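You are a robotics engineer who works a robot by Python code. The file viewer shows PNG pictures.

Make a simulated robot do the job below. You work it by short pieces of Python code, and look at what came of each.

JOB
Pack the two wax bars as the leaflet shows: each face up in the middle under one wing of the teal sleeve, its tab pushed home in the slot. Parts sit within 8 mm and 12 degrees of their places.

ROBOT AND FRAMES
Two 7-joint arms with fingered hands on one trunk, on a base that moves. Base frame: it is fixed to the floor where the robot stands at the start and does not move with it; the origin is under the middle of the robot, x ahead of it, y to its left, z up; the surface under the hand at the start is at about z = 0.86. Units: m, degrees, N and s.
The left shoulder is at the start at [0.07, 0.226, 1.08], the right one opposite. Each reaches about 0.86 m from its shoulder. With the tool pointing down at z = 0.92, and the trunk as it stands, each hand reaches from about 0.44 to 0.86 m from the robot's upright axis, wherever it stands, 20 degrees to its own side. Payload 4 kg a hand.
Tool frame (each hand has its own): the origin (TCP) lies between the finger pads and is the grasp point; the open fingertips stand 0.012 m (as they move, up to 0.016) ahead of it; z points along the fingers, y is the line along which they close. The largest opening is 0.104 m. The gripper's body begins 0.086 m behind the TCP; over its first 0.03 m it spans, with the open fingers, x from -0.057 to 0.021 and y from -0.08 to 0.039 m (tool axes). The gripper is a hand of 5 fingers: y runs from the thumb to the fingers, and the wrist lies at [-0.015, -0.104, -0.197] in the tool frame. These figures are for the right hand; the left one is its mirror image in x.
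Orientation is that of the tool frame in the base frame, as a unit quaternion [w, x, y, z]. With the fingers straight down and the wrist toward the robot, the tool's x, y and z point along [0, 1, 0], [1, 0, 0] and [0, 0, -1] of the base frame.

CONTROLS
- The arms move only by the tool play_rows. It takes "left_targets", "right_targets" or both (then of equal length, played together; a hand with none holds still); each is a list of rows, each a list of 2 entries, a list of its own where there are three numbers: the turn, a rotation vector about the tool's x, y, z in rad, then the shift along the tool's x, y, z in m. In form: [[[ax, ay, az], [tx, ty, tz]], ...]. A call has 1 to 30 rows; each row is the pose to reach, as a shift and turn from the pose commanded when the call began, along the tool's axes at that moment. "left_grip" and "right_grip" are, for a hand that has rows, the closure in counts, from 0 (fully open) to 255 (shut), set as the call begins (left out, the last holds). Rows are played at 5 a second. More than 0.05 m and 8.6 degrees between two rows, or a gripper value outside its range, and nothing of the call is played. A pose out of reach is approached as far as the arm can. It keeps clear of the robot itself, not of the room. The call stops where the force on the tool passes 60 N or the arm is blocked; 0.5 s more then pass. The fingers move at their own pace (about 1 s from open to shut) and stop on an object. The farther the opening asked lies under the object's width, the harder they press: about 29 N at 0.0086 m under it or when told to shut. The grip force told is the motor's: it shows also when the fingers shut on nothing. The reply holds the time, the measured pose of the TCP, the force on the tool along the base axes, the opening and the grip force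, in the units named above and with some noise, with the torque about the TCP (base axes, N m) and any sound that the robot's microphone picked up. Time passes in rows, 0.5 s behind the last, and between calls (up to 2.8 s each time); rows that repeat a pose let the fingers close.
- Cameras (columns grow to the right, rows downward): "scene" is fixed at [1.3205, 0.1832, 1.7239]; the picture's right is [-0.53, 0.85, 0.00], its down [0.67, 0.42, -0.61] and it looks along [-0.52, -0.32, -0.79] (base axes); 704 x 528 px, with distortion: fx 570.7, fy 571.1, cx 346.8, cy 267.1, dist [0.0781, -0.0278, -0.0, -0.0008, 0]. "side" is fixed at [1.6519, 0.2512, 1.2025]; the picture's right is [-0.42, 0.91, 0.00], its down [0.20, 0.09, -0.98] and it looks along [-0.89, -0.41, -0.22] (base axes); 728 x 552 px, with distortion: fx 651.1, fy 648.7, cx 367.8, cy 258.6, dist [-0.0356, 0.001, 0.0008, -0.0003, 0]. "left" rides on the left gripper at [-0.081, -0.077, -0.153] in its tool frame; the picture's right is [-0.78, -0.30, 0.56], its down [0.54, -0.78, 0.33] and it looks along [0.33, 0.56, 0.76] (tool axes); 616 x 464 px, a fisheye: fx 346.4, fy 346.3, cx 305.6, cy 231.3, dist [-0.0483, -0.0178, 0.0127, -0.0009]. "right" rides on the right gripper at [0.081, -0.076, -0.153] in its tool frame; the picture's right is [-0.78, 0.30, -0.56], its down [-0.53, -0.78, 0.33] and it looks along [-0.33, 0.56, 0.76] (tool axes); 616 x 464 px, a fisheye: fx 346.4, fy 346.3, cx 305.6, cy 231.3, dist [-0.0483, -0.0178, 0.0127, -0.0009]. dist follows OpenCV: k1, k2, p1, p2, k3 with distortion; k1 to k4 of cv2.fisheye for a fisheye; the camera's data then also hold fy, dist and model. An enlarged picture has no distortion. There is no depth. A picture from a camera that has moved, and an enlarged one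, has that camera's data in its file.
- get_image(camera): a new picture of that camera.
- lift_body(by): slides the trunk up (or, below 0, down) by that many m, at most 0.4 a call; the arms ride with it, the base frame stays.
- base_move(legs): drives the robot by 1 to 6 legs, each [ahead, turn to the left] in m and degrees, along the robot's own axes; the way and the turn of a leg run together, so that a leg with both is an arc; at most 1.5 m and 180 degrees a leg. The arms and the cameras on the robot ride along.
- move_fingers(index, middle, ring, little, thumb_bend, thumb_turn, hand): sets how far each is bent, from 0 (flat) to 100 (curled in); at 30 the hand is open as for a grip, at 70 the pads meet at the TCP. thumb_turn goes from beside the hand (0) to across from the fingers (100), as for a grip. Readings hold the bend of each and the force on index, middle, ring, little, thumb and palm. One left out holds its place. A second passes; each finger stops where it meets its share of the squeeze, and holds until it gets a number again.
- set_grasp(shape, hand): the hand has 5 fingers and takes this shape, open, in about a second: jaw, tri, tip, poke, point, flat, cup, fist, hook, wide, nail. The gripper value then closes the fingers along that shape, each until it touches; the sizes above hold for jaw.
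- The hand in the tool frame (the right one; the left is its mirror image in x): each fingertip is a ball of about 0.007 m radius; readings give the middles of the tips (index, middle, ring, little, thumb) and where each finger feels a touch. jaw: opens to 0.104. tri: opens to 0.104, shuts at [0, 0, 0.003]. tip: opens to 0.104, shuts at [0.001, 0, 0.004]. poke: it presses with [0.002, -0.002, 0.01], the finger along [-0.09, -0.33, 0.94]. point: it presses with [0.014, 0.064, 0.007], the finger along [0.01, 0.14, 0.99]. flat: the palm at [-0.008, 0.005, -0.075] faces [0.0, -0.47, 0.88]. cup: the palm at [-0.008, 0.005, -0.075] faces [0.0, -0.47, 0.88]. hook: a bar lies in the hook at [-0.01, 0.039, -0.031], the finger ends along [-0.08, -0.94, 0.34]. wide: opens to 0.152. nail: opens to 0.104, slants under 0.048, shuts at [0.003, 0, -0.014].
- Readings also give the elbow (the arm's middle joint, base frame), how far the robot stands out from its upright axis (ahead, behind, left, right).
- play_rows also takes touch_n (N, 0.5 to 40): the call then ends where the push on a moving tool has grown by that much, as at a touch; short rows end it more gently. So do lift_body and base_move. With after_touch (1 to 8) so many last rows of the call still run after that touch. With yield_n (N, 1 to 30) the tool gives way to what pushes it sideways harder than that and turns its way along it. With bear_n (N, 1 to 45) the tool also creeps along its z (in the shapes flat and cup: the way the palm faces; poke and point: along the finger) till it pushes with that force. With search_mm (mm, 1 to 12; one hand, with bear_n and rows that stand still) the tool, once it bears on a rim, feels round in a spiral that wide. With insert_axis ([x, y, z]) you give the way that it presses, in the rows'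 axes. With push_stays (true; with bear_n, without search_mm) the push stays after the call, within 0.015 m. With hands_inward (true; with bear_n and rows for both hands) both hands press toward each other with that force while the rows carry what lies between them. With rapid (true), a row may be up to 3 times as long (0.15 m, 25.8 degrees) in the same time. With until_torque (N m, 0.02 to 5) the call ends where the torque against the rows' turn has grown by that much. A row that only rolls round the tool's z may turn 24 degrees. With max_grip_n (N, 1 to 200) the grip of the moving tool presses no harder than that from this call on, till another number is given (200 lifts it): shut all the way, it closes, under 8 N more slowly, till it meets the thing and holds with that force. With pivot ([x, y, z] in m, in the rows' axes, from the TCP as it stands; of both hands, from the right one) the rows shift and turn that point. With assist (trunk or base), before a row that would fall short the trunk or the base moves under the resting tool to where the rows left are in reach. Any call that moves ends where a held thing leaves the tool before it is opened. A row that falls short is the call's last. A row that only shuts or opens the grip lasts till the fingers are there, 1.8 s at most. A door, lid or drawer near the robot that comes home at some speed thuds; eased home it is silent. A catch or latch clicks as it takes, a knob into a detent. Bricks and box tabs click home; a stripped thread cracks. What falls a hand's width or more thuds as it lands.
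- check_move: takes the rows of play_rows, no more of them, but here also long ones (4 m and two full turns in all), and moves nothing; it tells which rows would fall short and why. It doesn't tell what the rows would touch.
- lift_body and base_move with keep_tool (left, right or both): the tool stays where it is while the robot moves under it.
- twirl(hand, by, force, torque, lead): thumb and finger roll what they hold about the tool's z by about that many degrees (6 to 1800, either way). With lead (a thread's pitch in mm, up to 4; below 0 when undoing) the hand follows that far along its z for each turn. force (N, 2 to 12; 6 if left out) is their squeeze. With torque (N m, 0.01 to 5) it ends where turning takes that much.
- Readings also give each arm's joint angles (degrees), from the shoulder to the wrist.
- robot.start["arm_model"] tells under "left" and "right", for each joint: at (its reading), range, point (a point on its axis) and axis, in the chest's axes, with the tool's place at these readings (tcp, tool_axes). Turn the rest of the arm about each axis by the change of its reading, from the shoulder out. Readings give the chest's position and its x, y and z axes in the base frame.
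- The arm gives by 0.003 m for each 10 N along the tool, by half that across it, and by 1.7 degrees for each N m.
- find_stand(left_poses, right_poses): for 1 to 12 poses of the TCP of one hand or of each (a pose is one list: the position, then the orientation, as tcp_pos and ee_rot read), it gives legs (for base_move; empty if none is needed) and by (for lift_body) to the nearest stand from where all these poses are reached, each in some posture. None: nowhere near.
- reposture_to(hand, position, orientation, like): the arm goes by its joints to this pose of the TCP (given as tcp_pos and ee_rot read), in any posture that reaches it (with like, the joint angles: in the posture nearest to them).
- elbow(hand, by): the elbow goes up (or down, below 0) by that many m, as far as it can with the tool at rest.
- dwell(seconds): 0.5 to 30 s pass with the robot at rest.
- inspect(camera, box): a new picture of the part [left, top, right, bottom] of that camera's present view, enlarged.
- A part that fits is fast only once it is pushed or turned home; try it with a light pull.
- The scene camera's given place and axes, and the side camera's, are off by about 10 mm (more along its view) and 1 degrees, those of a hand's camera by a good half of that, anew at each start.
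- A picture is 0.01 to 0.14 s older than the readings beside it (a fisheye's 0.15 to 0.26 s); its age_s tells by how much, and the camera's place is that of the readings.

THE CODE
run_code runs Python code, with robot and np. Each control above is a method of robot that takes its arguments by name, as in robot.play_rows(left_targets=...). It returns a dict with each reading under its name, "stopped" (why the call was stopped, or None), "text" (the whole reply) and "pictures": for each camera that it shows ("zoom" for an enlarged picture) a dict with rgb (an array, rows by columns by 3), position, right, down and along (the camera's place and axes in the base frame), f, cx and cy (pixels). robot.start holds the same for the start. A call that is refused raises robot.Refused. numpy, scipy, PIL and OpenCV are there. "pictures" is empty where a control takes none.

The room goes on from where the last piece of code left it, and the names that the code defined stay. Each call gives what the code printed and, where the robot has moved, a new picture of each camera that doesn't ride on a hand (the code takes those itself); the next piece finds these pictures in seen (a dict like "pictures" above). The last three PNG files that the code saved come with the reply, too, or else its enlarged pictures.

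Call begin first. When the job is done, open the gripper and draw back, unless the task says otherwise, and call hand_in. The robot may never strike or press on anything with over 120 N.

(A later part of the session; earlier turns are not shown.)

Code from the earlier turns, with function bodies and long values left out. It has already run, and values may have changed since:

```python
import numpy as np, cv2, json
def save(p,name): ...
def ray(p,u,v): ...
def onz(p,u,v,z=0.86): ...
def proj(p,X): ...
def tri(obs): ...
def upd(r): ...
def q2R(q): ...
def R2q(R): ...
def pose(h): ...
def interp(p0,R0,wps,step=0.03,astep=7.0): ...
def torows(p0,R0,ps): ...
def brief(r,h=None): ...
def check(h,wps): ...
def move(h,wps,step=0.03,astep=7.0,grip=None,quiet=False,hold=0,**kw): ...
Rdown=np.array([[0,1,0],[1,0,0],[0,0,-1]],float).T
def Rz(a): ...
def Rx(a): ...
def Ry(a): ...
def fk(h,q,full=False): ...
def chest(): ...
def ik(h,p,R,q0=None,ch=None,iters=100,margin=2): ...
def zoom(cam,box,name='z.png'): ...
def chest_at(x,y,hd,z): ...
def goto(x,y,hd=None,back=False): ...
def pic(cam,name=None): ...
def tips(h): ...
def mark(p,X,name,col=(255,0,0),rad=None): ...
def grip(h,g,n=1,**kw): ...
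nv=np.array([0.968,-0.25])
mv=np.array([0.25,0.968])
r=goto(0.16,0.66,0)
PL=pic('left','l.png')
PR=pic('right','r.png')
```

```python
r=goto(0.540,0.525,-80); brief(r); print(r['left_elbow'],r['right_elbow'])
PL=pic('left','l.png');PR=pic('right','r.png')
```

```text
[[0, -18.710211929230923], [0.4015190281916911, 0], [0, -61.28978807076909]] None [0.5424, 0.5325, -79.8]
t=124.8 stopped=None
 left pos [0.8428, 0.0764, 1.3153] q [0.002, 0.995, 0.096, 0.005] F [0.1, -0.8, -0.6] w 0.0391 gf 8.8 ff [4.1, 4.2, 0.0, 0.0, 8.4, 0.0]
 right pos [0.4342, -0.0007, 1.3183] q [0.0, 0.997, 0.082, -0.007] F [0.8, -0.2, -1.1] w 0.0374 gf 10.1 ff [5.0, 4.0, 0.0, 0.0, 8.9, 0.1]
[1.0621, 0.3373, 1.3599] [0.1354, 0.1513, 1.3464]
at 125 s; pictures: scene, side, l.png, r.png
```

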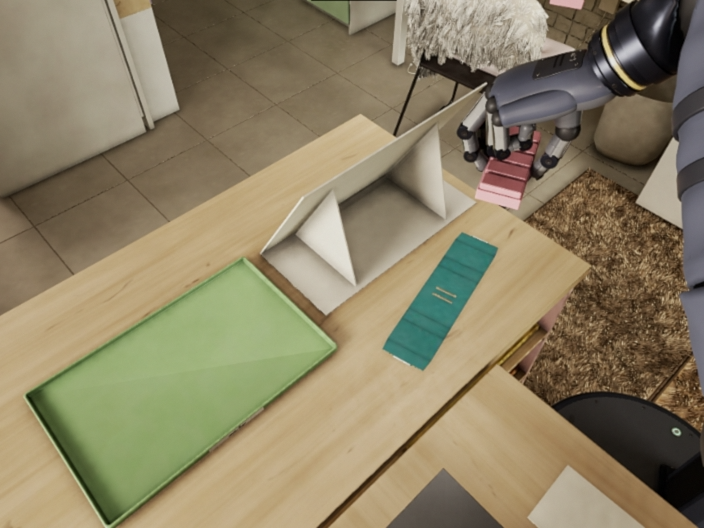

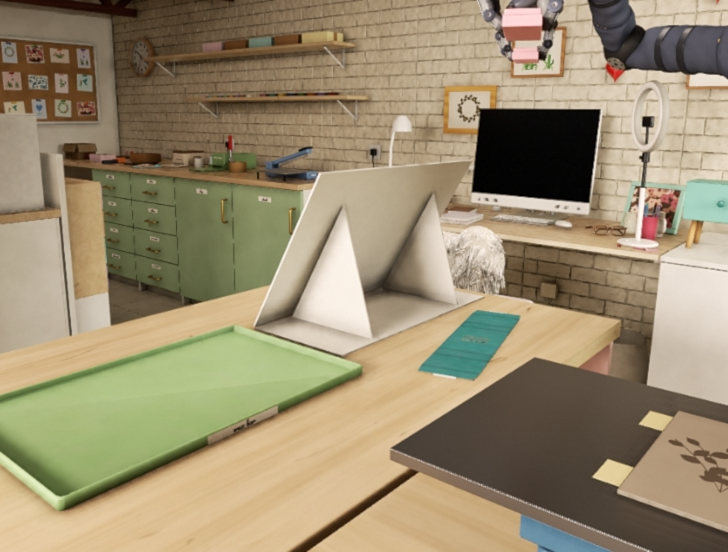

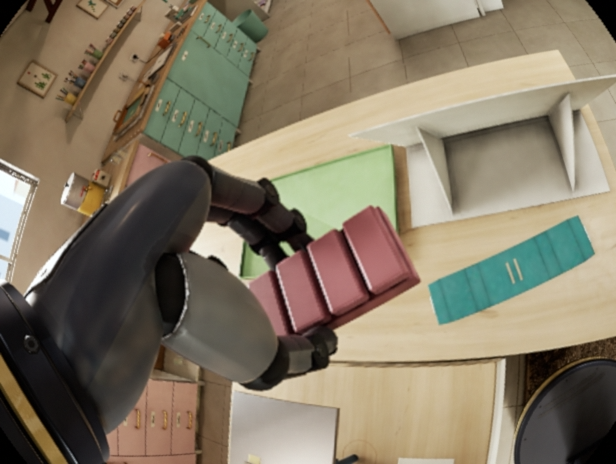

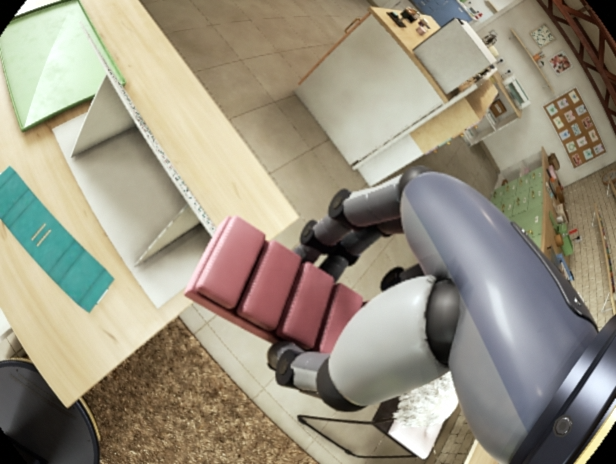

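```python
RL=Rz(-180)@Rdown; RR=Rdown.copy()
wp=[([0.86,0.10,1.27],Rz(-130)@Rdown),([0.86,0.08,1.24],RL)]
c=check('left',wp)
if 'every row' in c['text']: r=move('left',wp,step=0.02,astep=4)
wp=[([0.46,0.08,1.28],Rz(-40)@Rdown),([0.50,0.10,1.24],RR)]
c=check('right',wp)
if 'every row' in c['text']: r=move('right',wp,step=0.02,astep=4)
print(r['left_elbow'],r['right_elbow'],r['left_joint angles'],r['right_joint angles'],r['chest position'])
PL=pic('left','l.png');PR=pic('right','r.png')
```

```text
every row is in reach
left fingertips at the last pose, as now bent (base frame): [[0.832, 0.091, 1.236], [0.831, 0.073, 1.236], [0.861, 0.057, 1.306], [0.863, 0.045, 1.311], [0.884, 0.082, 1.239]]
t=130.3 stopped=None
 left pos [0.8582, 0.0802, 1.2521] q [0.0, -0.706, 0.708, -0.003] F [-0.2, -0.4, -1.5] w 0.0389 gf 9.2 ff [4.1, 3.5, 0.0, 0.1, 7.4, 0.1]
 left joints allow a turn about the tool's z of: [110.0, -240.0]
every row is in reach
right fingertips at the last pose, as now bent (base frame): [[0.524, 0.11, 1.225], [0.525, 0.092, 1.225], [0.496, 0.076, 1.294], [0.495, 0.064, 1.3], [0.472, 0.101, 1.226]]
t=134.9 stopped=None
 right pos [0.4996, 0.1007, 1.2396] q [0.0, 0.707, 0.707, -0.001] F [-0.2, 0.2, -1.2] w 0.0357 gf 10.4 ff [4.6, 4.0, 0.0, 0.1, 8.6, 0.1]
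 right joints allow a turn about the tool's z of: [210.0, -170.0]
[1.0602, 0.326, 1.2986] [0.1328, 0.1542, 1.2737] [83.4, 52.5, -58.1, 89.8, 118.5, -97.5, -55.1] [77.2, 50.0, -51.9, 120.2, 103.6, -82.0, -9.4] [0.5428, 0.5246, 1.3258]
at 135 s; pictures: scene, side, l.png, r.png
```

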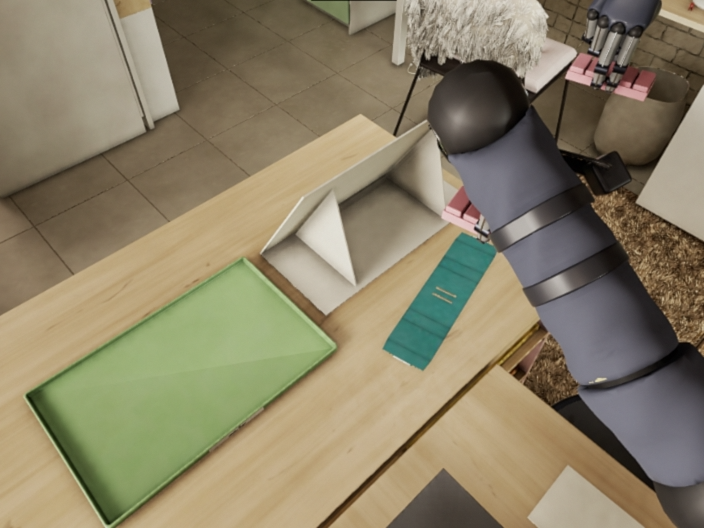

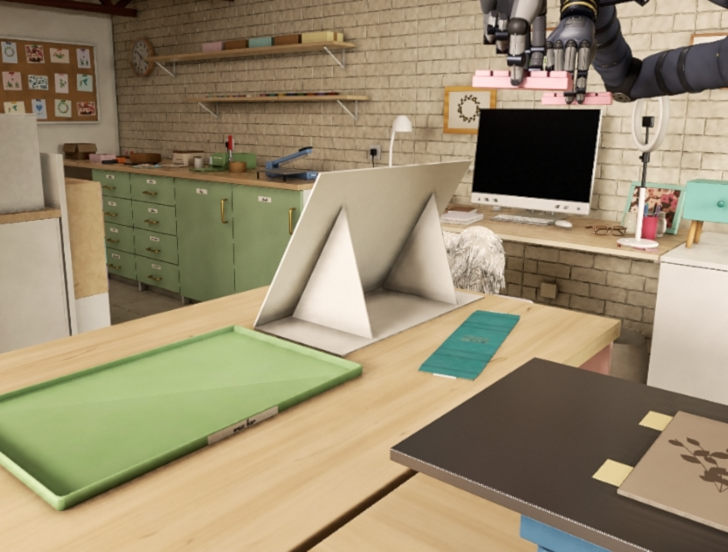

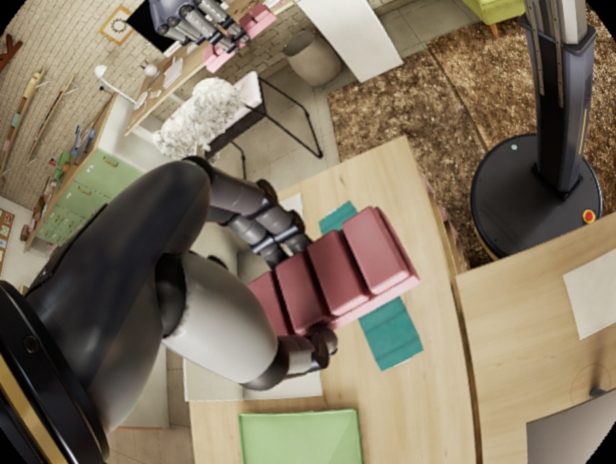

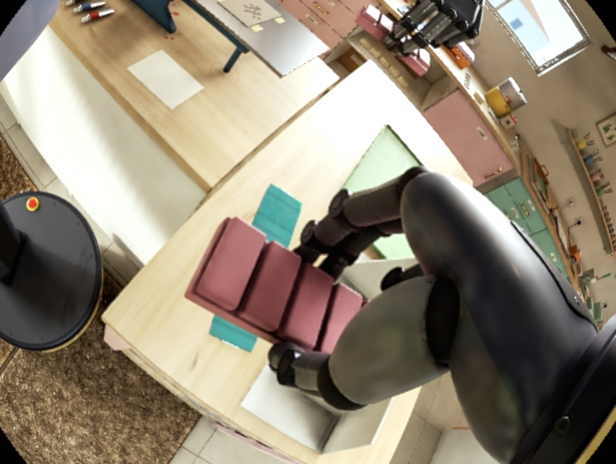

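```python
r=upd(robot.lift_body(by=-0.15)); brief(r); print(r['left_elbow'],r['right_elbow'],r['chest position'])
SC=np.array([0.707,-0.001])
wp=[([0.78,0.02,1.0],RL),([SC[0]+0.0345,SC[1],0.92],RL)]
c=check('left',wp)
if 'every row' in c['text']: r=move('left',wp,step=0.015,astep=4)
brief(r);print(r['left_elbow'],r['right_elbow'],r['chest position'])
PL=pic('left','l.png');PR=pic('right','r.png')
```

```text
t=137.5 stopped=None
 left pos [0.8567, 0.0832, 1.1017] q [0.001, -0.707, 0.707, -0.003] F [-0.3, -0.3, -0.2] w 0.0378 gf 9.5 ff [3.6, 4.2, 0.0, 0.0, 7.8, 0.0]
 right pos [0.4999, 0.101, 1.0907] q [0.001, 0.708, 0.706, -0.002] F [0.2, -0.2, -1.1] w 0.0355 gf 9.9 ff [4.9, 4.0, 0.1, 0.0, 8.8, 0.0]
[1.0606, 0.3271, 1.1487] [0.1305, 0.1586, 1.1337] [0.5432, 0.5248, 1.1767]
every row is in reach
left fingertips at the last pose, as now bent (base frame): [[0.717, 0.007, 0.904], [0.717, -0.011, 0.905], [0.746, -0.027, 0.974], [0.748, -0.039, 0.979], [0.77, -0.003, 0.907]]
t=141.3 stopped=None
 left pos [0.7413, -0.0033, 0.9184] q [0.002, -0.707, 0.708, 0.001] F [-0.2, 0.7, -1.4] w 0.037 gf 9.0 ff [4.1, 4.1, 0.1, 0.0, 8.0, 0.0]
 left joints allow a turn about the tool's z of: [120.0, -210.0]
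t=141.3 stopped=None
 left pos [0.7413, -0.0033, 0.9184] q [0.002, -0.707, 0.708, 0.001] F [-0.2, 0.7, -1.4] w 0.037 gf 9.0 ff [4.1, 4.1, 0.1, 0.0, 8.0, 0.0]
 right pos [0.4988, 0.101, 1.0903] q [0.0, 0.708, 0.706, -0.001] F [-0.1, 0.5, 0.3] w 0.0363 gf 10.1 ff [4.7, 4.4, 0.0, 0.1, 9.0, 0.0]
 left joints allow a turn about the tool's z of: [120.0, -210.0]
[0.9854, 0.2573, 1.0713] [0.1307, 0.1581, 1.1273] [0.5421, 0.5247, 1.1761]
at 141 s; pictures: scene, side, l.png, r.png
```

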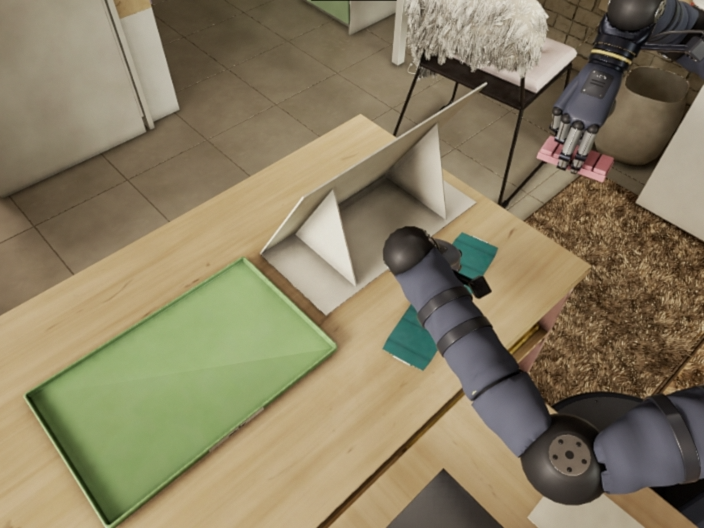

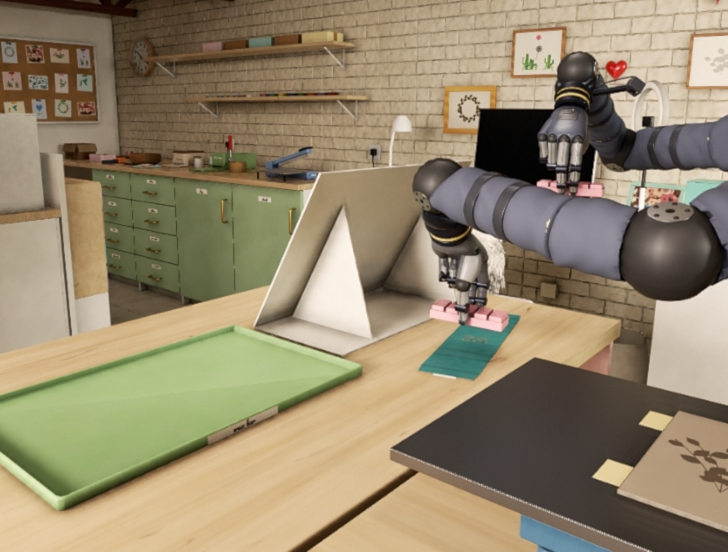

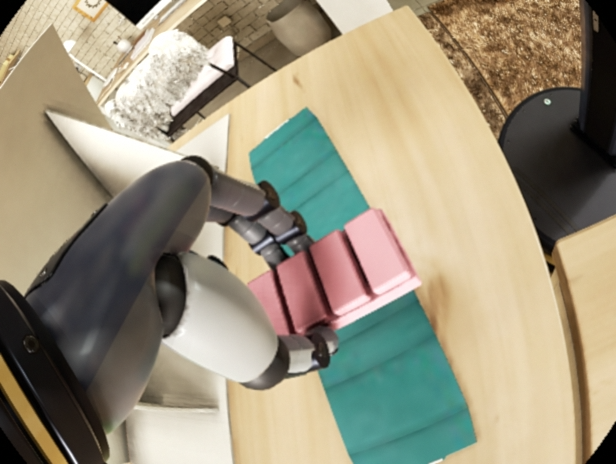

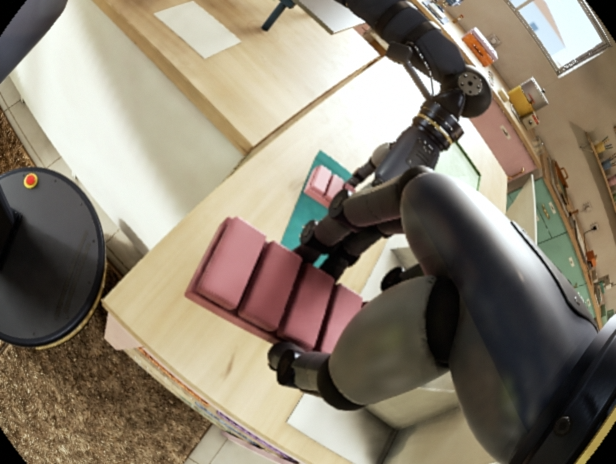

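```python
def zoom(cam,box,name='z.png'):
    r=robot.inspect(camera=cam,box=[int(b) for b in box]);p=r['pictures']['zoom']; p['cam']=cam
    if cam in('left','right'): p['tool']=pose(cam)
    if name: save(p,name)
    return p
r=move('left',[([SC[0]+0.0345,SC[1],0.880],RL)],step=0.005,touch_n=2)
z1=zoom('left',[230,150,490,410],'z1.png');z2=zoom('side',[405,280,535,385],'z2.png')
```

```text
t=143.4 stopped=None
 left pos [0.7426, 0.0003, 0.8811] q [-0.005, -0.706, 0.708, -0.001] F [0.4, 0.2, 0.2] w 0.0384 gf 9.6 ff [4.1, 3.4, 0.1, 0.1, 7.5, 0.0]
 left joints allow a turn about the tool's z of: [120.0, -210.0]
at 143 s; pictures: scene, side, z1.png, z2.png
```

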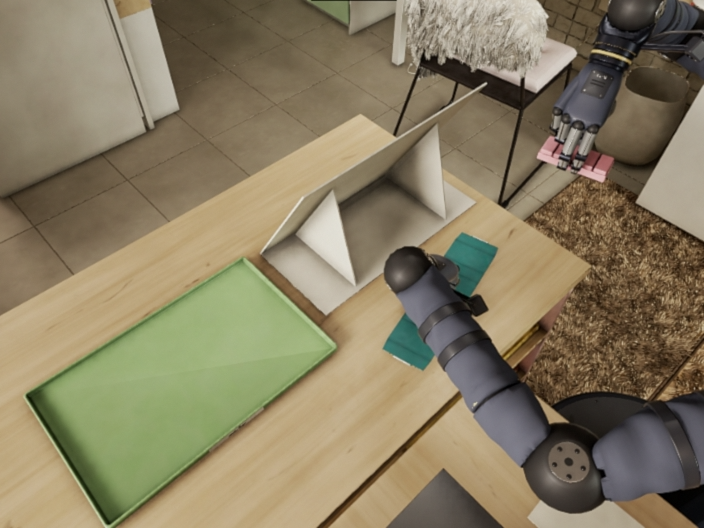

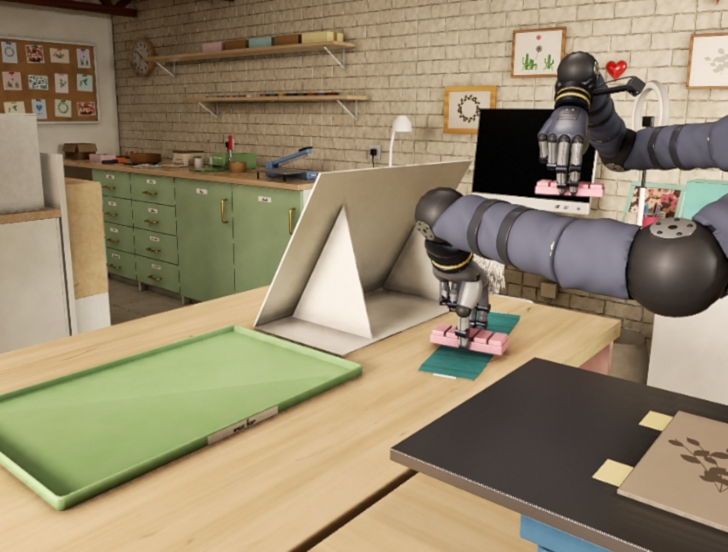

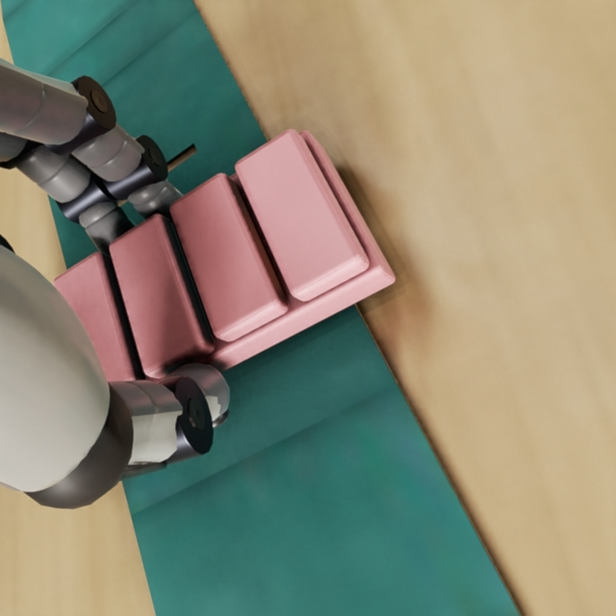

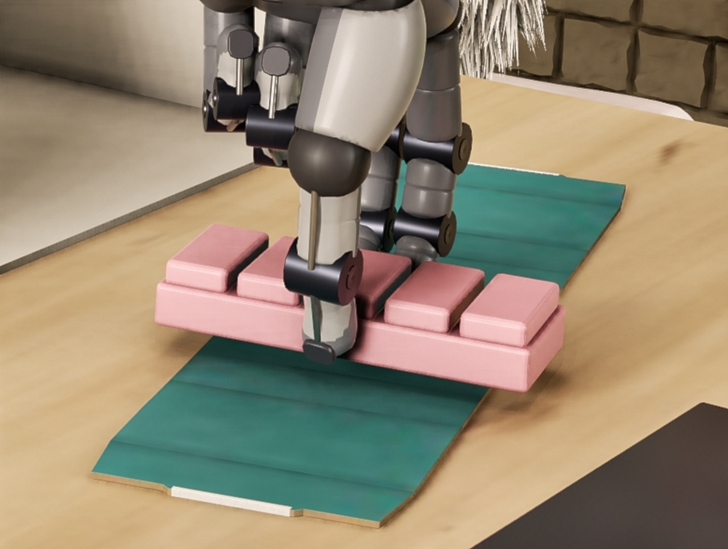

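```python
r=move('left',[([SC[0]+0.0345,SC[1],0.868],RL)],step=0.001,touch_n=2.5)
z1=zoom('left',[230,150,490,410],'z1.png');z2=zoom('side',[405,280,535,385],'z2.png');print(tips('left'))
```

```text
t=145.6 stopped=stopped in row 9 (left hand): the force on the tool changed by as much as was asked; the commanded pose now lies on the row's line, as far along as the tool got
 left pos [0.741, 0.0005, 0.8844] q [0.001, -0.706, 0.708, -0.002] F [-0.9, 0.3, -0.3] w 0.0384 gf 9.0 ff [4.2, 3.2, 0.0, 0.0, 7.4, 0.1]
 left joints allow a turn about the tool's z of: [120.0, -210.0] | stopped in row 9 (left hand): the force on the tool changed by as much as was asked; the commanded pose now lies on the row's line, as far along as the tool got
[[ 0.7166  0.0099  0.8808]
 [ 0.7149 -0.0085  0.8803]
 [ 0.744  -0.0248  0.9498]
 [ 0.7471 -0.0372  0.9545]
 [ 0.7694  0.0015  0.8811]]
at 146 s; pictures: scene, side, z1.png, z2.png
```

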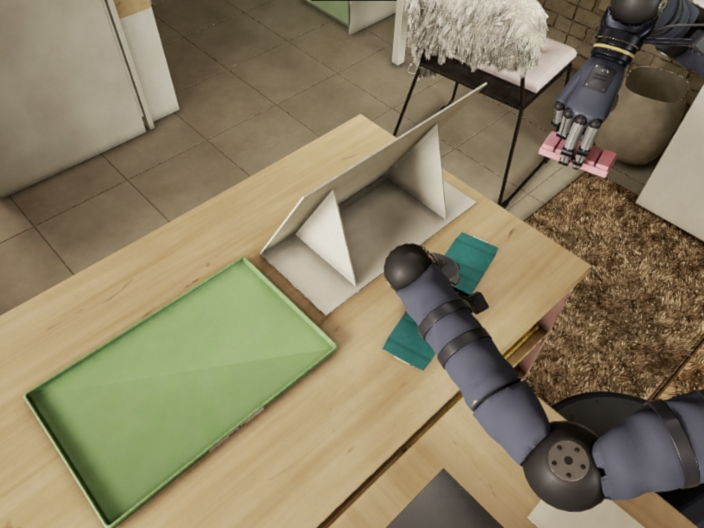

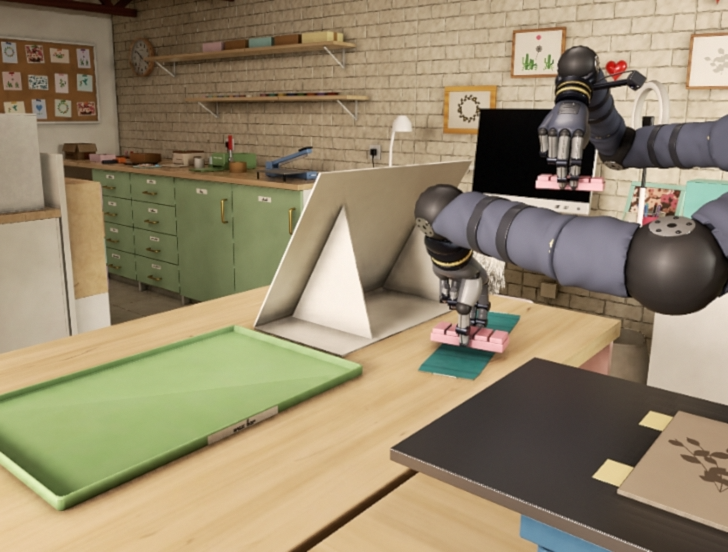

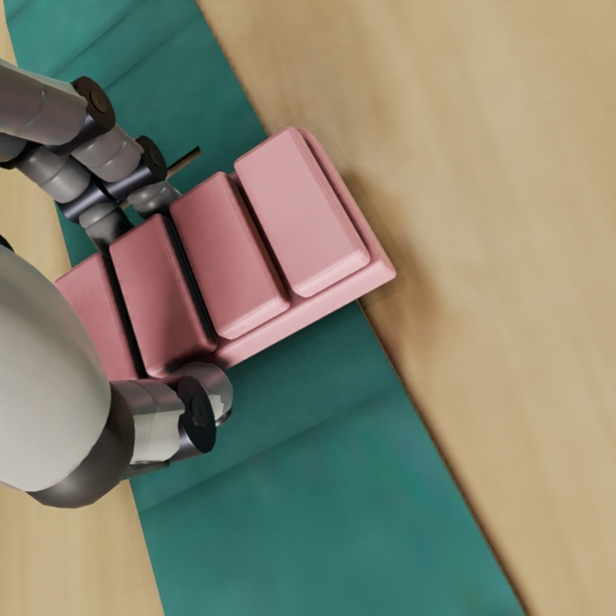

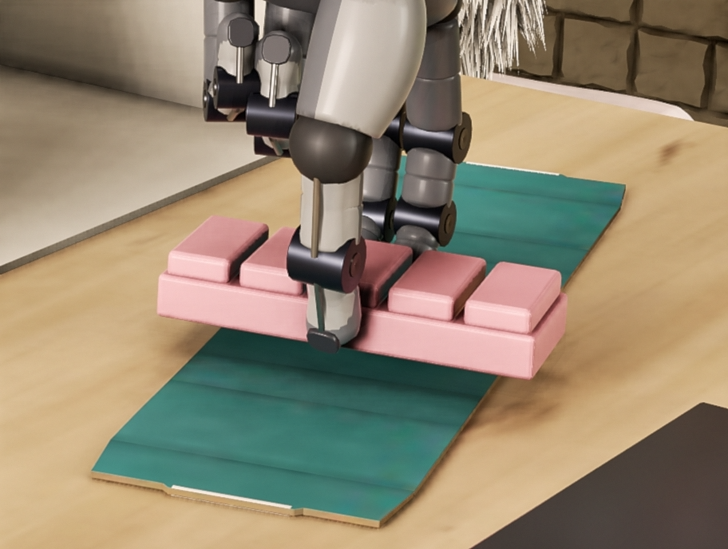

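```python
print(r['text'])
r=upd(robot.dwell(seconds=1.0));print(r['text'])
z2=zoom('side',[410,345,500,390],'z2.png')
```

```text
time_s: 145.6
left_tcp_pos: [0.741, 0.0005, 0.8844]
left_ee_rot: [0.001, -0.706, 0.708, -0.002]
left_contact_force: [-0.9, 0.3, -0.3]
left_wrist_torque: [-0.03, -0.01, -0.01]
left_grip_width: 0.0384
left_grasp_force: 9.0
left_shape: tri
left_bend: [56.0, 56.0, 100.0, 100.0, 55.0, 100.0]
left_finger forces: [4.2, 3.2, 0.0, 0.0, 7.4, 0.1]
left_fingertips: [[-0.0093, 0.0244, 0.0035], [0.0091, 0.0261, 0.004], [0.0254, -0.0033, -0.0654], [0.0378, -0.0065, -0.07], [-0.0011, -0.0284, 0.0034]]
left_touch: [[-0.0084, 0.022, 0.0034], [0.0089, 0.0226, 0.0039], -, -, [-0.0011, -0.0221, 0.0031]]
left_joint angles: [66.3, 33.2, -67.6, 78.0, 101.2, -75.9, -63.0]
left_elbow: [0.9859, 0.2623, 1.0588]
right_tcp_pos: [0.4999, 0.1016, 1.1005]
right_ee_rot: [-0.001, 0.708, 0.706, -0.001]
right_contact_force: [0.2, 0.6, -1.1]
right_wrist_torque: [0.0, -0.04, -0.03]
right_grip_width: 0.0363
right_grasp_force: 10.2
right_shape: tri
right_bend: [56.0, 56.0, 100.0, 100.0, 55.0, 100.0]
right_finger forces: [4.7, 4.4, 0.1, 0.0, 8.9, 0.1]
right_fingertips: [[0.0089, 0.0253, 0.0041], [-0.0096, 0.0248, 0.0042], [-0.0254, -0.0041, -0.0651], [-0.0372, -0.0054, -0.0707], [0.0002, -0.0276, 0.0028]]
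right_touch: [[0.0088, 0.021, 0.0038], [-0.0095, 0.0212, 0.0039], -, -, [0.0006, -0.0233, 0.0028]]
right_joint angles: [78.7, 49.7, -51.9, 119.5, 104.6, -82.7, -8.9]
right_elbow: [0.1317, 0.1547, 1.1328]
left joints allow a turn about the tool's z of: [120.0, -210.0]
trunk travel left (down, up): [-0.66, 0.28]
robot x, y, heading: [0.5425, 0.5326, -79.8]
stands out: [0.639, 0.27, 0.469, 0.543]
chest position: [0.5423, 0.525, 1.176]
chest axes: [[0.1747, -0.9846, -0.0002], [0.9846, 0.1747, -0.0001], [0.0001, -0.0002, 1.0]]
stopped in row 9 (left hand): the force on the tool changed by as much as was asked; the commanded pose now lies on the row's line, as far along as the tool got
time_s: 146.6
left_tcp_pos: [0.7408, 0.0003, 0.8846]
left_ee_rot: [0.001, -0.706, 0.708, -0.002]
left_contact_force: [0.6, 1.1, -1.4]
left_mean force: [0.05, -0.23, -0.52]
left_wrist_torque: [0.01, 0.02, -0.01]
left_grip_width: 0.0384
left_grasp_force: 9.0
left_shape: tri
left_bend: [56.0, 56.0, 100.0, 100.0, 55.0, 100.0]
left_finger forces: [4.3, 3.3, 0.0, 0.0, 7.4, 0.0]
left_fingertips: [[-0.0093, 0.0244, 0.0035], [0.0091, 0.0261, 0.004], [0.0254, -0.0033, -0.0654], [0.0378, -0.0065, -0.07], [-0.0011, -0.0284, 0.0034]]
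left_touch: [[-0.0089, 0.0218, 0.0037], [0.0088, 0.0219, 0.0044], -, -, [-0.0013, -0.0219, 0.0031]]
left_joint angles: [66.3, 33.2, -67.6, 78.0, 101.2, -75.9, -63.0]
left_elbow: [0.9859, 0.2623, 1.0588]
right_tcp_pos: [0.4998, 0.1015, 1.1004]
right_ee_rot: [-0.001, 0.708, 0.706, -0.001]
right_contact_force: [0.4, -0.2, -0.9]
right_mean force: [0.01, 0.02, -0.75]
right_wrist_torque: [0.0, -0.01, 0.03]
right_grip_width: 0.0366
right_grasp_force: 10.2
right_shape: tri
right_bend: [56.0, 57.0, 100.0, 100.0, 55.0, 100.0]
right_finger forces: [4.4, 4.8, 0.1, 0.0, 9.1, 0.0]
right_fingertips: [[0.0089, 0.0253, 0.0041], [-0.0096, 0.0248, 0.0042], [-0.0254, -0.0041, -0.0651], [-0.0372, -0.0054, -0.0707], [0.0002, -0.0276, 0.0028]]
right_touch: [[0.0088, 0.0204, 0.0042], [-0.0094, 0.0208, 0.0041], -, -, [0.0003, -0.0227, 0.0032]]
right_joint angles: [78.7, 49.7, -51.9, 119.5, 104.6, -82.7, -8.9]
right_elbow: [0.1317, 0.1547, 1.1328]
trunk travel left (down, up): [-0.66, 0.28]
robot x, y, heading: [0.5425, 0.5327, -79.8]
stands out: [0.639, 0.27, 0.469, 0.544]
chest position: [0.5423, 0.5249, 1.176]
chest axes: [[0.1747, -0.9846, -0.0003], [0.9846, 0.1747, 0.0], [0.0, -0.0003, 1.0]]
at 147 s; pictures: scene, side, z2.png
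```

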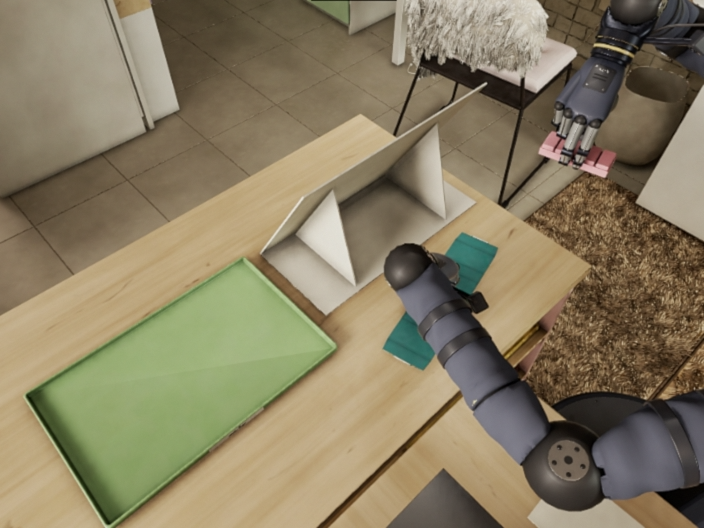

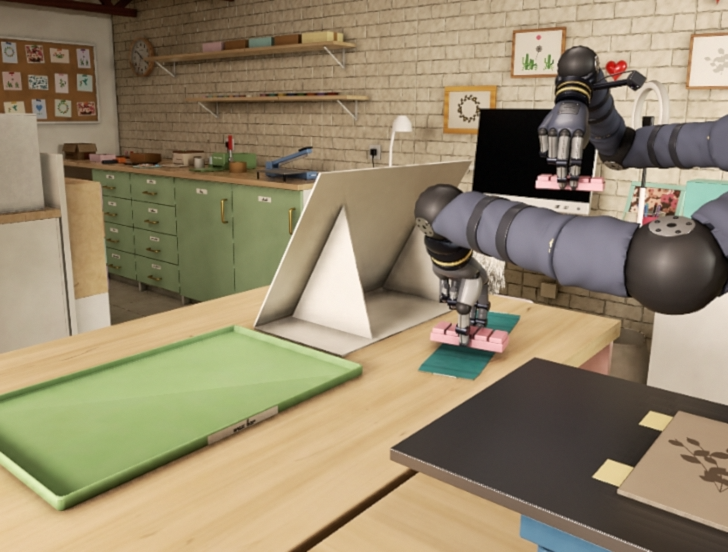

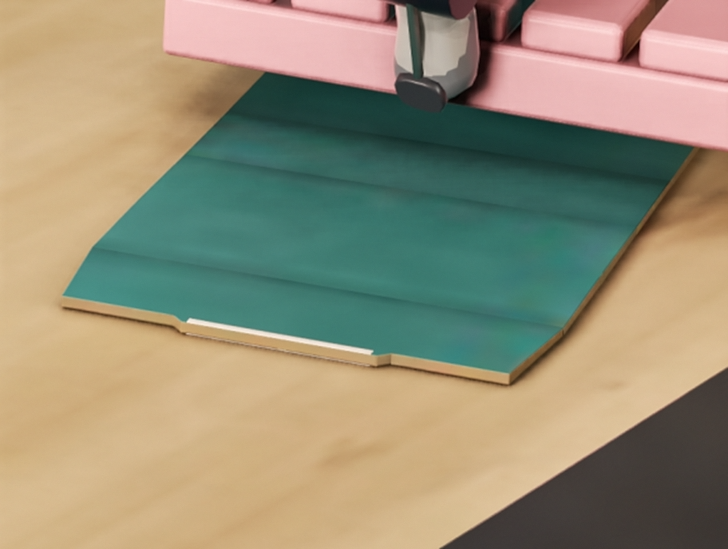

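```python
def show(r): print('%.1f'%r['time_s'],r['left_tcp_pos'],r['right_tcp_pos'],r['chest position'],r['trunk travel left (down, up)'],r['left_contact_force'],r['stopped'])
Z=[[0,0,0],[0,0,0]]
r=upd(robot.play_rows(left_targets=[Z]*2));show(r)
r=upd(robot.play_rows(left_targets=[[[0,0,0],[0,0,-0.005]],[[0,0,0],[0,0,-0.01]]]));show(r)
r=upd(robot.play_rows(left_targets=[Z]*2));show(r)
r=upd(robot.play_rows(left_targets=[[[0,0,0],[0,0,0.005]],[[0,0,0],[0,0,0.01]]]));show(r)
r=upd(robot.play_rows(left_targets=[Z]*2));show(r)
```

```text
147.1 [0.7408, 0.0003, 0.8846] [0.4998, 0.1015, 1.1004] [0.5422, 0.5249, 1.176] [-0.66, 0.28] [-0.2, 0.4, -1.1] None
148.0 [0.7437, 0.0005, 0.8949] [0.4998, 0.1014, 1.1004] [0.5422, 0.5249, 1.176] [-0.66, 0.28] [0.2, 1.2, -0.5] None
148.4 [0.7438, 0.0006, 0.8948] [0.4998, 0.1015, 1.1004] [0.5422, 0.5249, 1.176] [-0.66, 0.28] [1.0, -0.8, -1.3] None
149.3 [0.7421, 0.0008, 0.8849] [0.4998, 0.1015, 1.1004] [0.5422, 0.5249, 1.176] [-0.66, 0.28] [-0.3, 0.8, -0.7] None
149.7 [0.7422, 0.0009, 0.8849] [0.4998, 0.1015, 1.1004] [0.5423, 0.5249, 1.176] [-0.66, 0.28] [-0.3, 0.6, -1.7] None
at 150 s; pictures: scene, side
```

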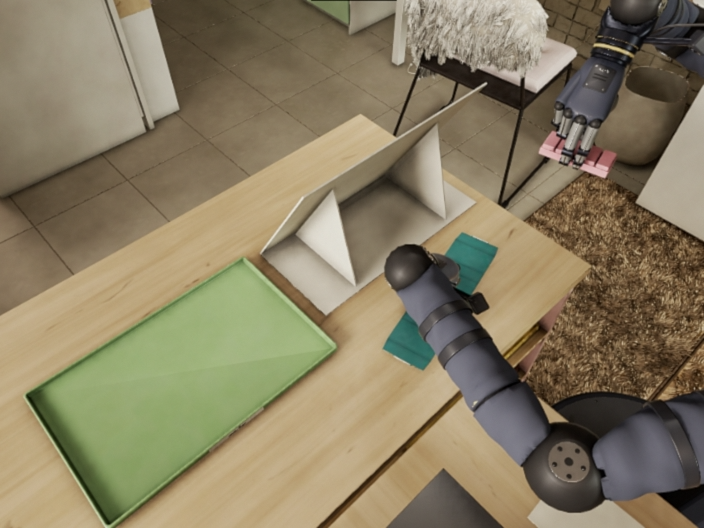

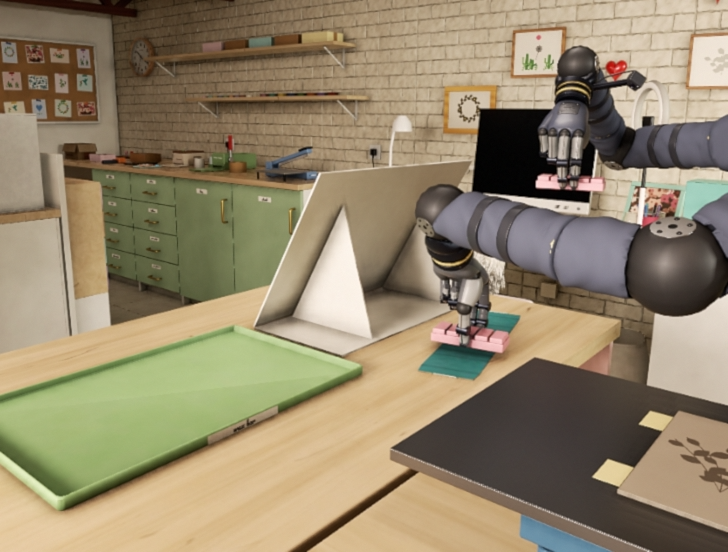

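```python
r=move('left',[([SC[0]+0.0345,SC[1],0.868],RL)],step=0.001,touch_n=2.0);show(r)
z1=zoom('left',[230,150,490,410],'z1.png');z2=zoom('side',[405,280,535,385],'z2.png');print(tips('left'))
```

```text
t=152.7 stopped=stopped in row 12 (left hand): the force on the tool changed by as much as was asked; the commanded pose now lies on the row's line, as far along as the tool got
 left pos [0.7419, 0.0009, 0.8849] q [-0.002, 0.709, -0.705, -0.001] F [-0.2, 1.3, -0.3] w 0.0385 gf 8.9 ff [3.9, 3.5, 0.1, 0.0, 7.4, 0.0]
 left joints allow a turn about the tool's z of: [120.0, -210.0] | stopped in row 12 (left hand): the force on the tool changed by as much as was asked; the commanded pose now lies on the row's line, as far along as the tool got
152.7 [0.7419, 0.0009, 0.8849] [0.499, 0.1004, 1.1109] [0.5424, 0.5251, 1.176] [-0.66, 0.28] [-0.2, 1.3, -0.3] stopped in row 12 (left hand): the force on the tool changed by as much as was asked; the commanded pose now lies on the row's line, as far along as the tool got
[[ 0.7175  0.0101  0.8814]
 [ 0.7159 -0.0083  0.8808]
 [ 0.7453 -0.0248  0.9502]
 [ 0.7485 -0.0372  0.9547]
 [ 0.7702  0.0011  0.8818]]
at 153 s; pictures: scene, side, z1.png, z2.png
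```

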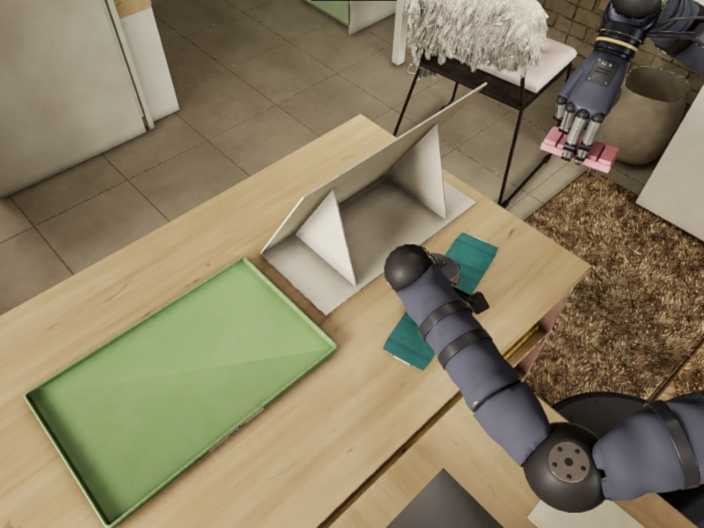

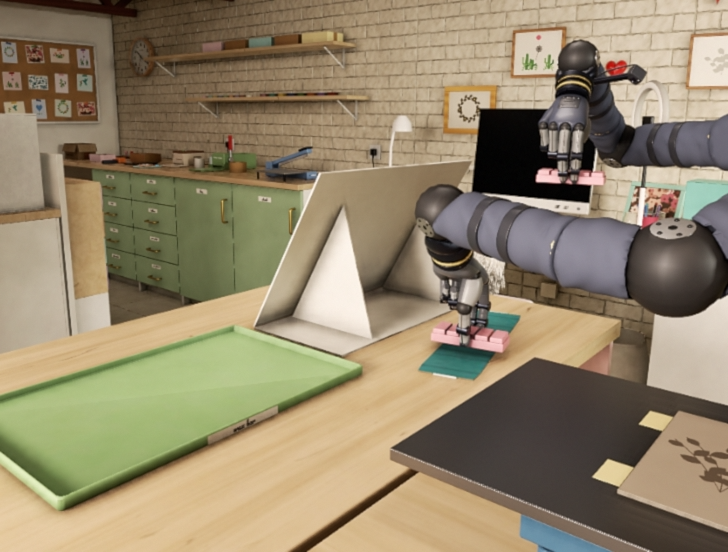

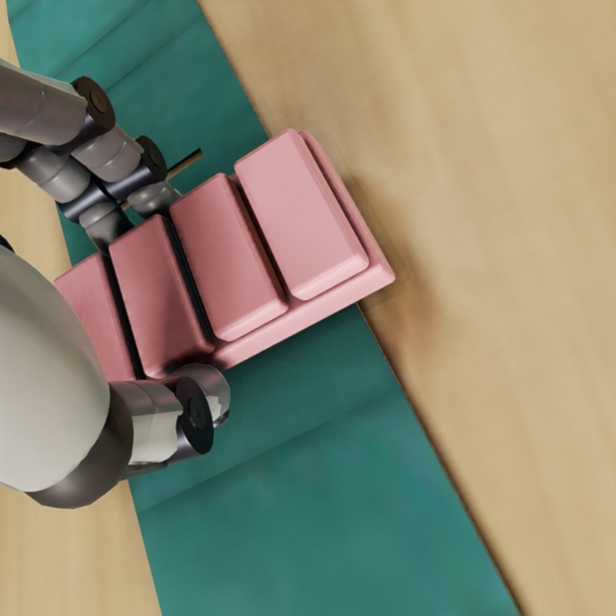

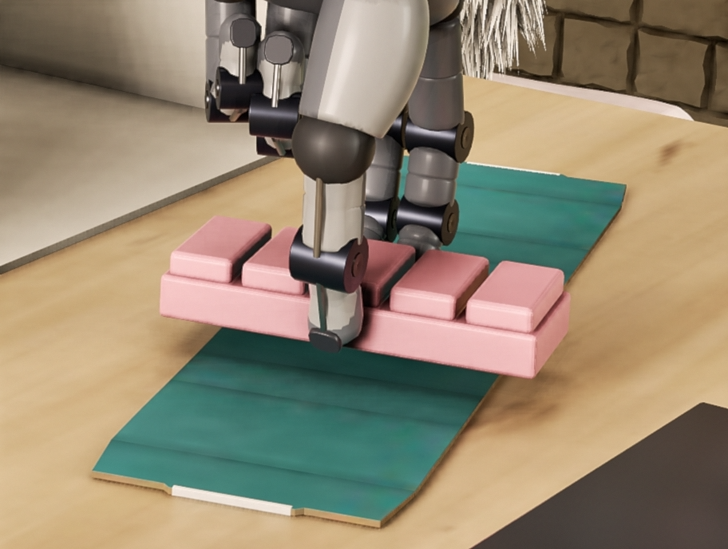

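```python
r=move('left',[([SC[0]+0.0345,SC[1],0.875],RL)],step=0.002,hold=3,quiet=True);show(r);print(r.get('left_mean force'))
z1=zoom('left',[230,150,490,410],'z1.png');z2=zoom('side',[405,280,535,385],'z2.png');print(tips('left'))
```

```text
154.7 [0.7422, -0.0002, 0.8757] [0.4989, 0.1003, 1.1106] [0.5423, 0.5251, 1.176] [-0.66, 0.28] [0.3, 0.9, 0.1] None
[0.23, 0.12, 0.12]
[[ 0.7178  0.0092  0.8722]
 [ 0.7161 -0.0092  0.8717]
 [ 0.7455 -0.0255  0.9411]
 [ 0.7487 -0.0379  0.9457]
 [ 0.7705 -0.0003  0.8726]]
at 155 s; pictures: scene, side, z1.png, z2.png
```

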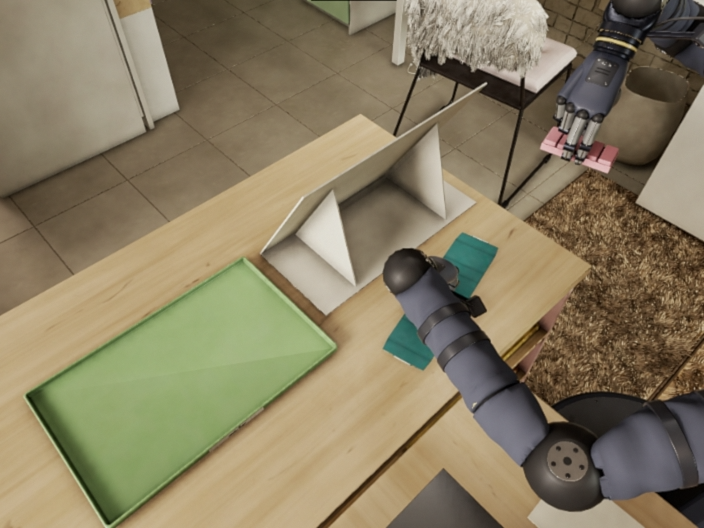

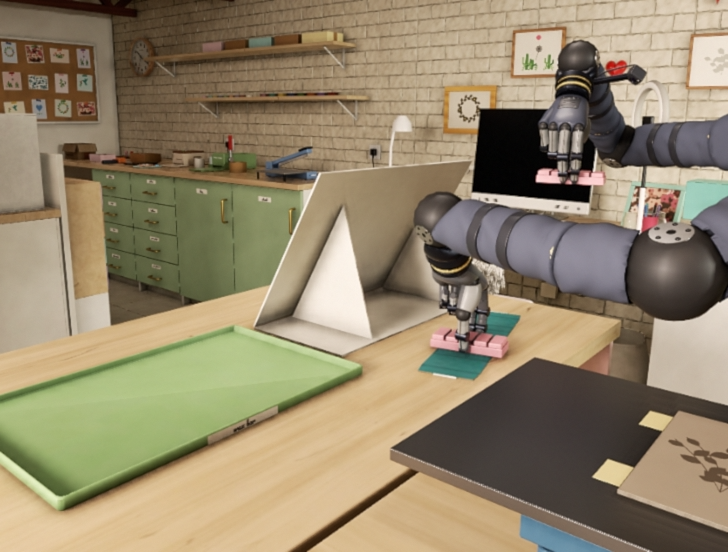

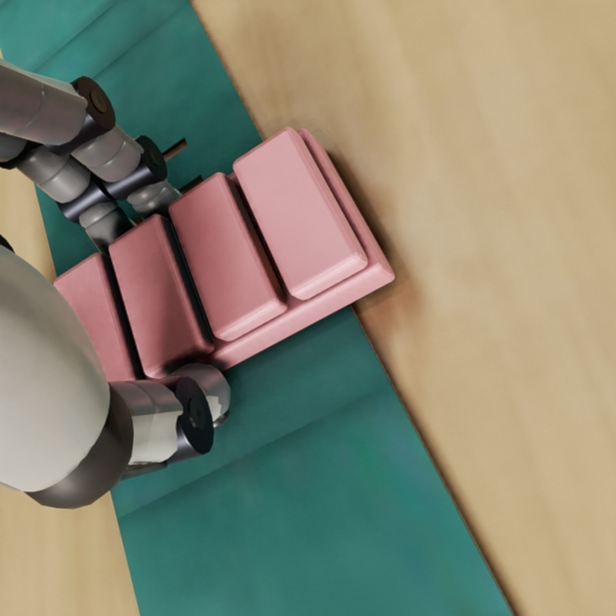

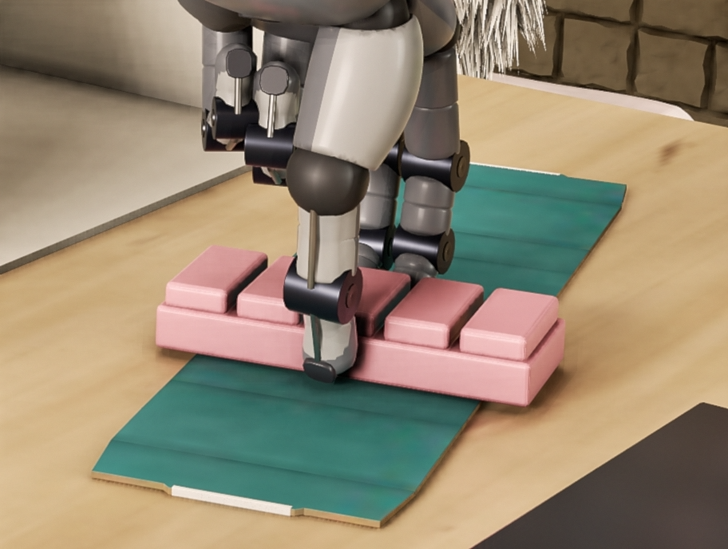

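```python
for z_ in (0.862,):
  for n,uv in dict(barR=(156,347),barL=(527,406),barLback=(563,358),farR=(92,471),farL=(380,522),nearL=(626,184),f1R=(200,352),f2R=(177,378),f2L=(462,425),f3R=(113,436),f3L=(413,492)).items():
    print(n,onz(z2,*uv,z_))
print()
for n,uv in dict(barcorner=(393,283),f2L=(393,385),f2R=(120,517),edge1=(191,0),edge2=(508,616),barbot=(232,366),slot1=(186,142),slot2=(202,178),edgeR1=(139,616),edgeR2=(40,200)).items():
    print(n,onz(z1,*uv,0.862))
```

```text
barR [ 0.7731 -0.0501  0.862 ]
barL [0.7745 0.0581 0.862 ]
barLback [0.733  0.0587 0.862 ]
farR [ 0.8683 -0.0343  0.862 ]
farL [0.8693 0.0433 0.862 ]
nearL [0.5599 0.0404 0.862 ]
f1R [ 0.7717 -0.0372  0.862 ]
f2R [ 0.7944 -0.0364  0.862 ]
f2L [0.7959 0.0455 0.862 ]
f3R [ 0.8429 -0.0377  0.862 ]
f3L [0.8469 0.0457 0.862 ]

barcorner [0.7633 0.0574 0.862 ]
f2L [0.7846 0.0456 0.862 ]
f2R [ 0.7844 -0.0402  0.862 ]
edge1 [0.6372 0.0449 0.862 ]
edge2 [0.832  0.0448 0.862 ]
barbot [0.7622 0.0084 0.862 ]
slot1 [0.6892 0.0217 0.862 ]
slot2 [0.7048 0.0219 0.862 ]
edgeR1 [ 0.8082 -0.0418  0.862 ]
edgeR2 [ 0.6715 -0.0413  0.862 ]
at 155 s; pictures: none, as the robot has not moved
```

```python
p,_=pose('left')
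r=move('left',[([p[0],p[1],0.879],RL),([p[0]-0.0055,p[1],0.879],RL),([p[0]-0.0055,p[1],0.8745],RL)],step=0.0015,hold=3,quiet=True);show(r);print(r.get('left_mean force'))
z1=zoom('left',[230,150,490,410],'z1.png');z2=zoom('side',[405,280,535,385],'z2.png');print(tips('left'))
```

```text
157.7 [0.736, -0.0, 0.876] [0.4987, 0.1004, 1.1106] [0.5421, 0.5252, 1.176] [-0.66, 0.28] [-0.1, -0.6, 2.2] None
[-0.19, -0.49, 2.1]
[[ 0.7116  0.0094  0.8726]
 [ 0.7099 -0.009   0.8721]
 [ 0.7395 -0.0253  0.9414]
 [ 0.7427 -0.0377  0.946 ]
 [ 0.7643 -0.0001  0.8728]]
at 158 s; pictures: scene, side, z1.png, z2.png
```

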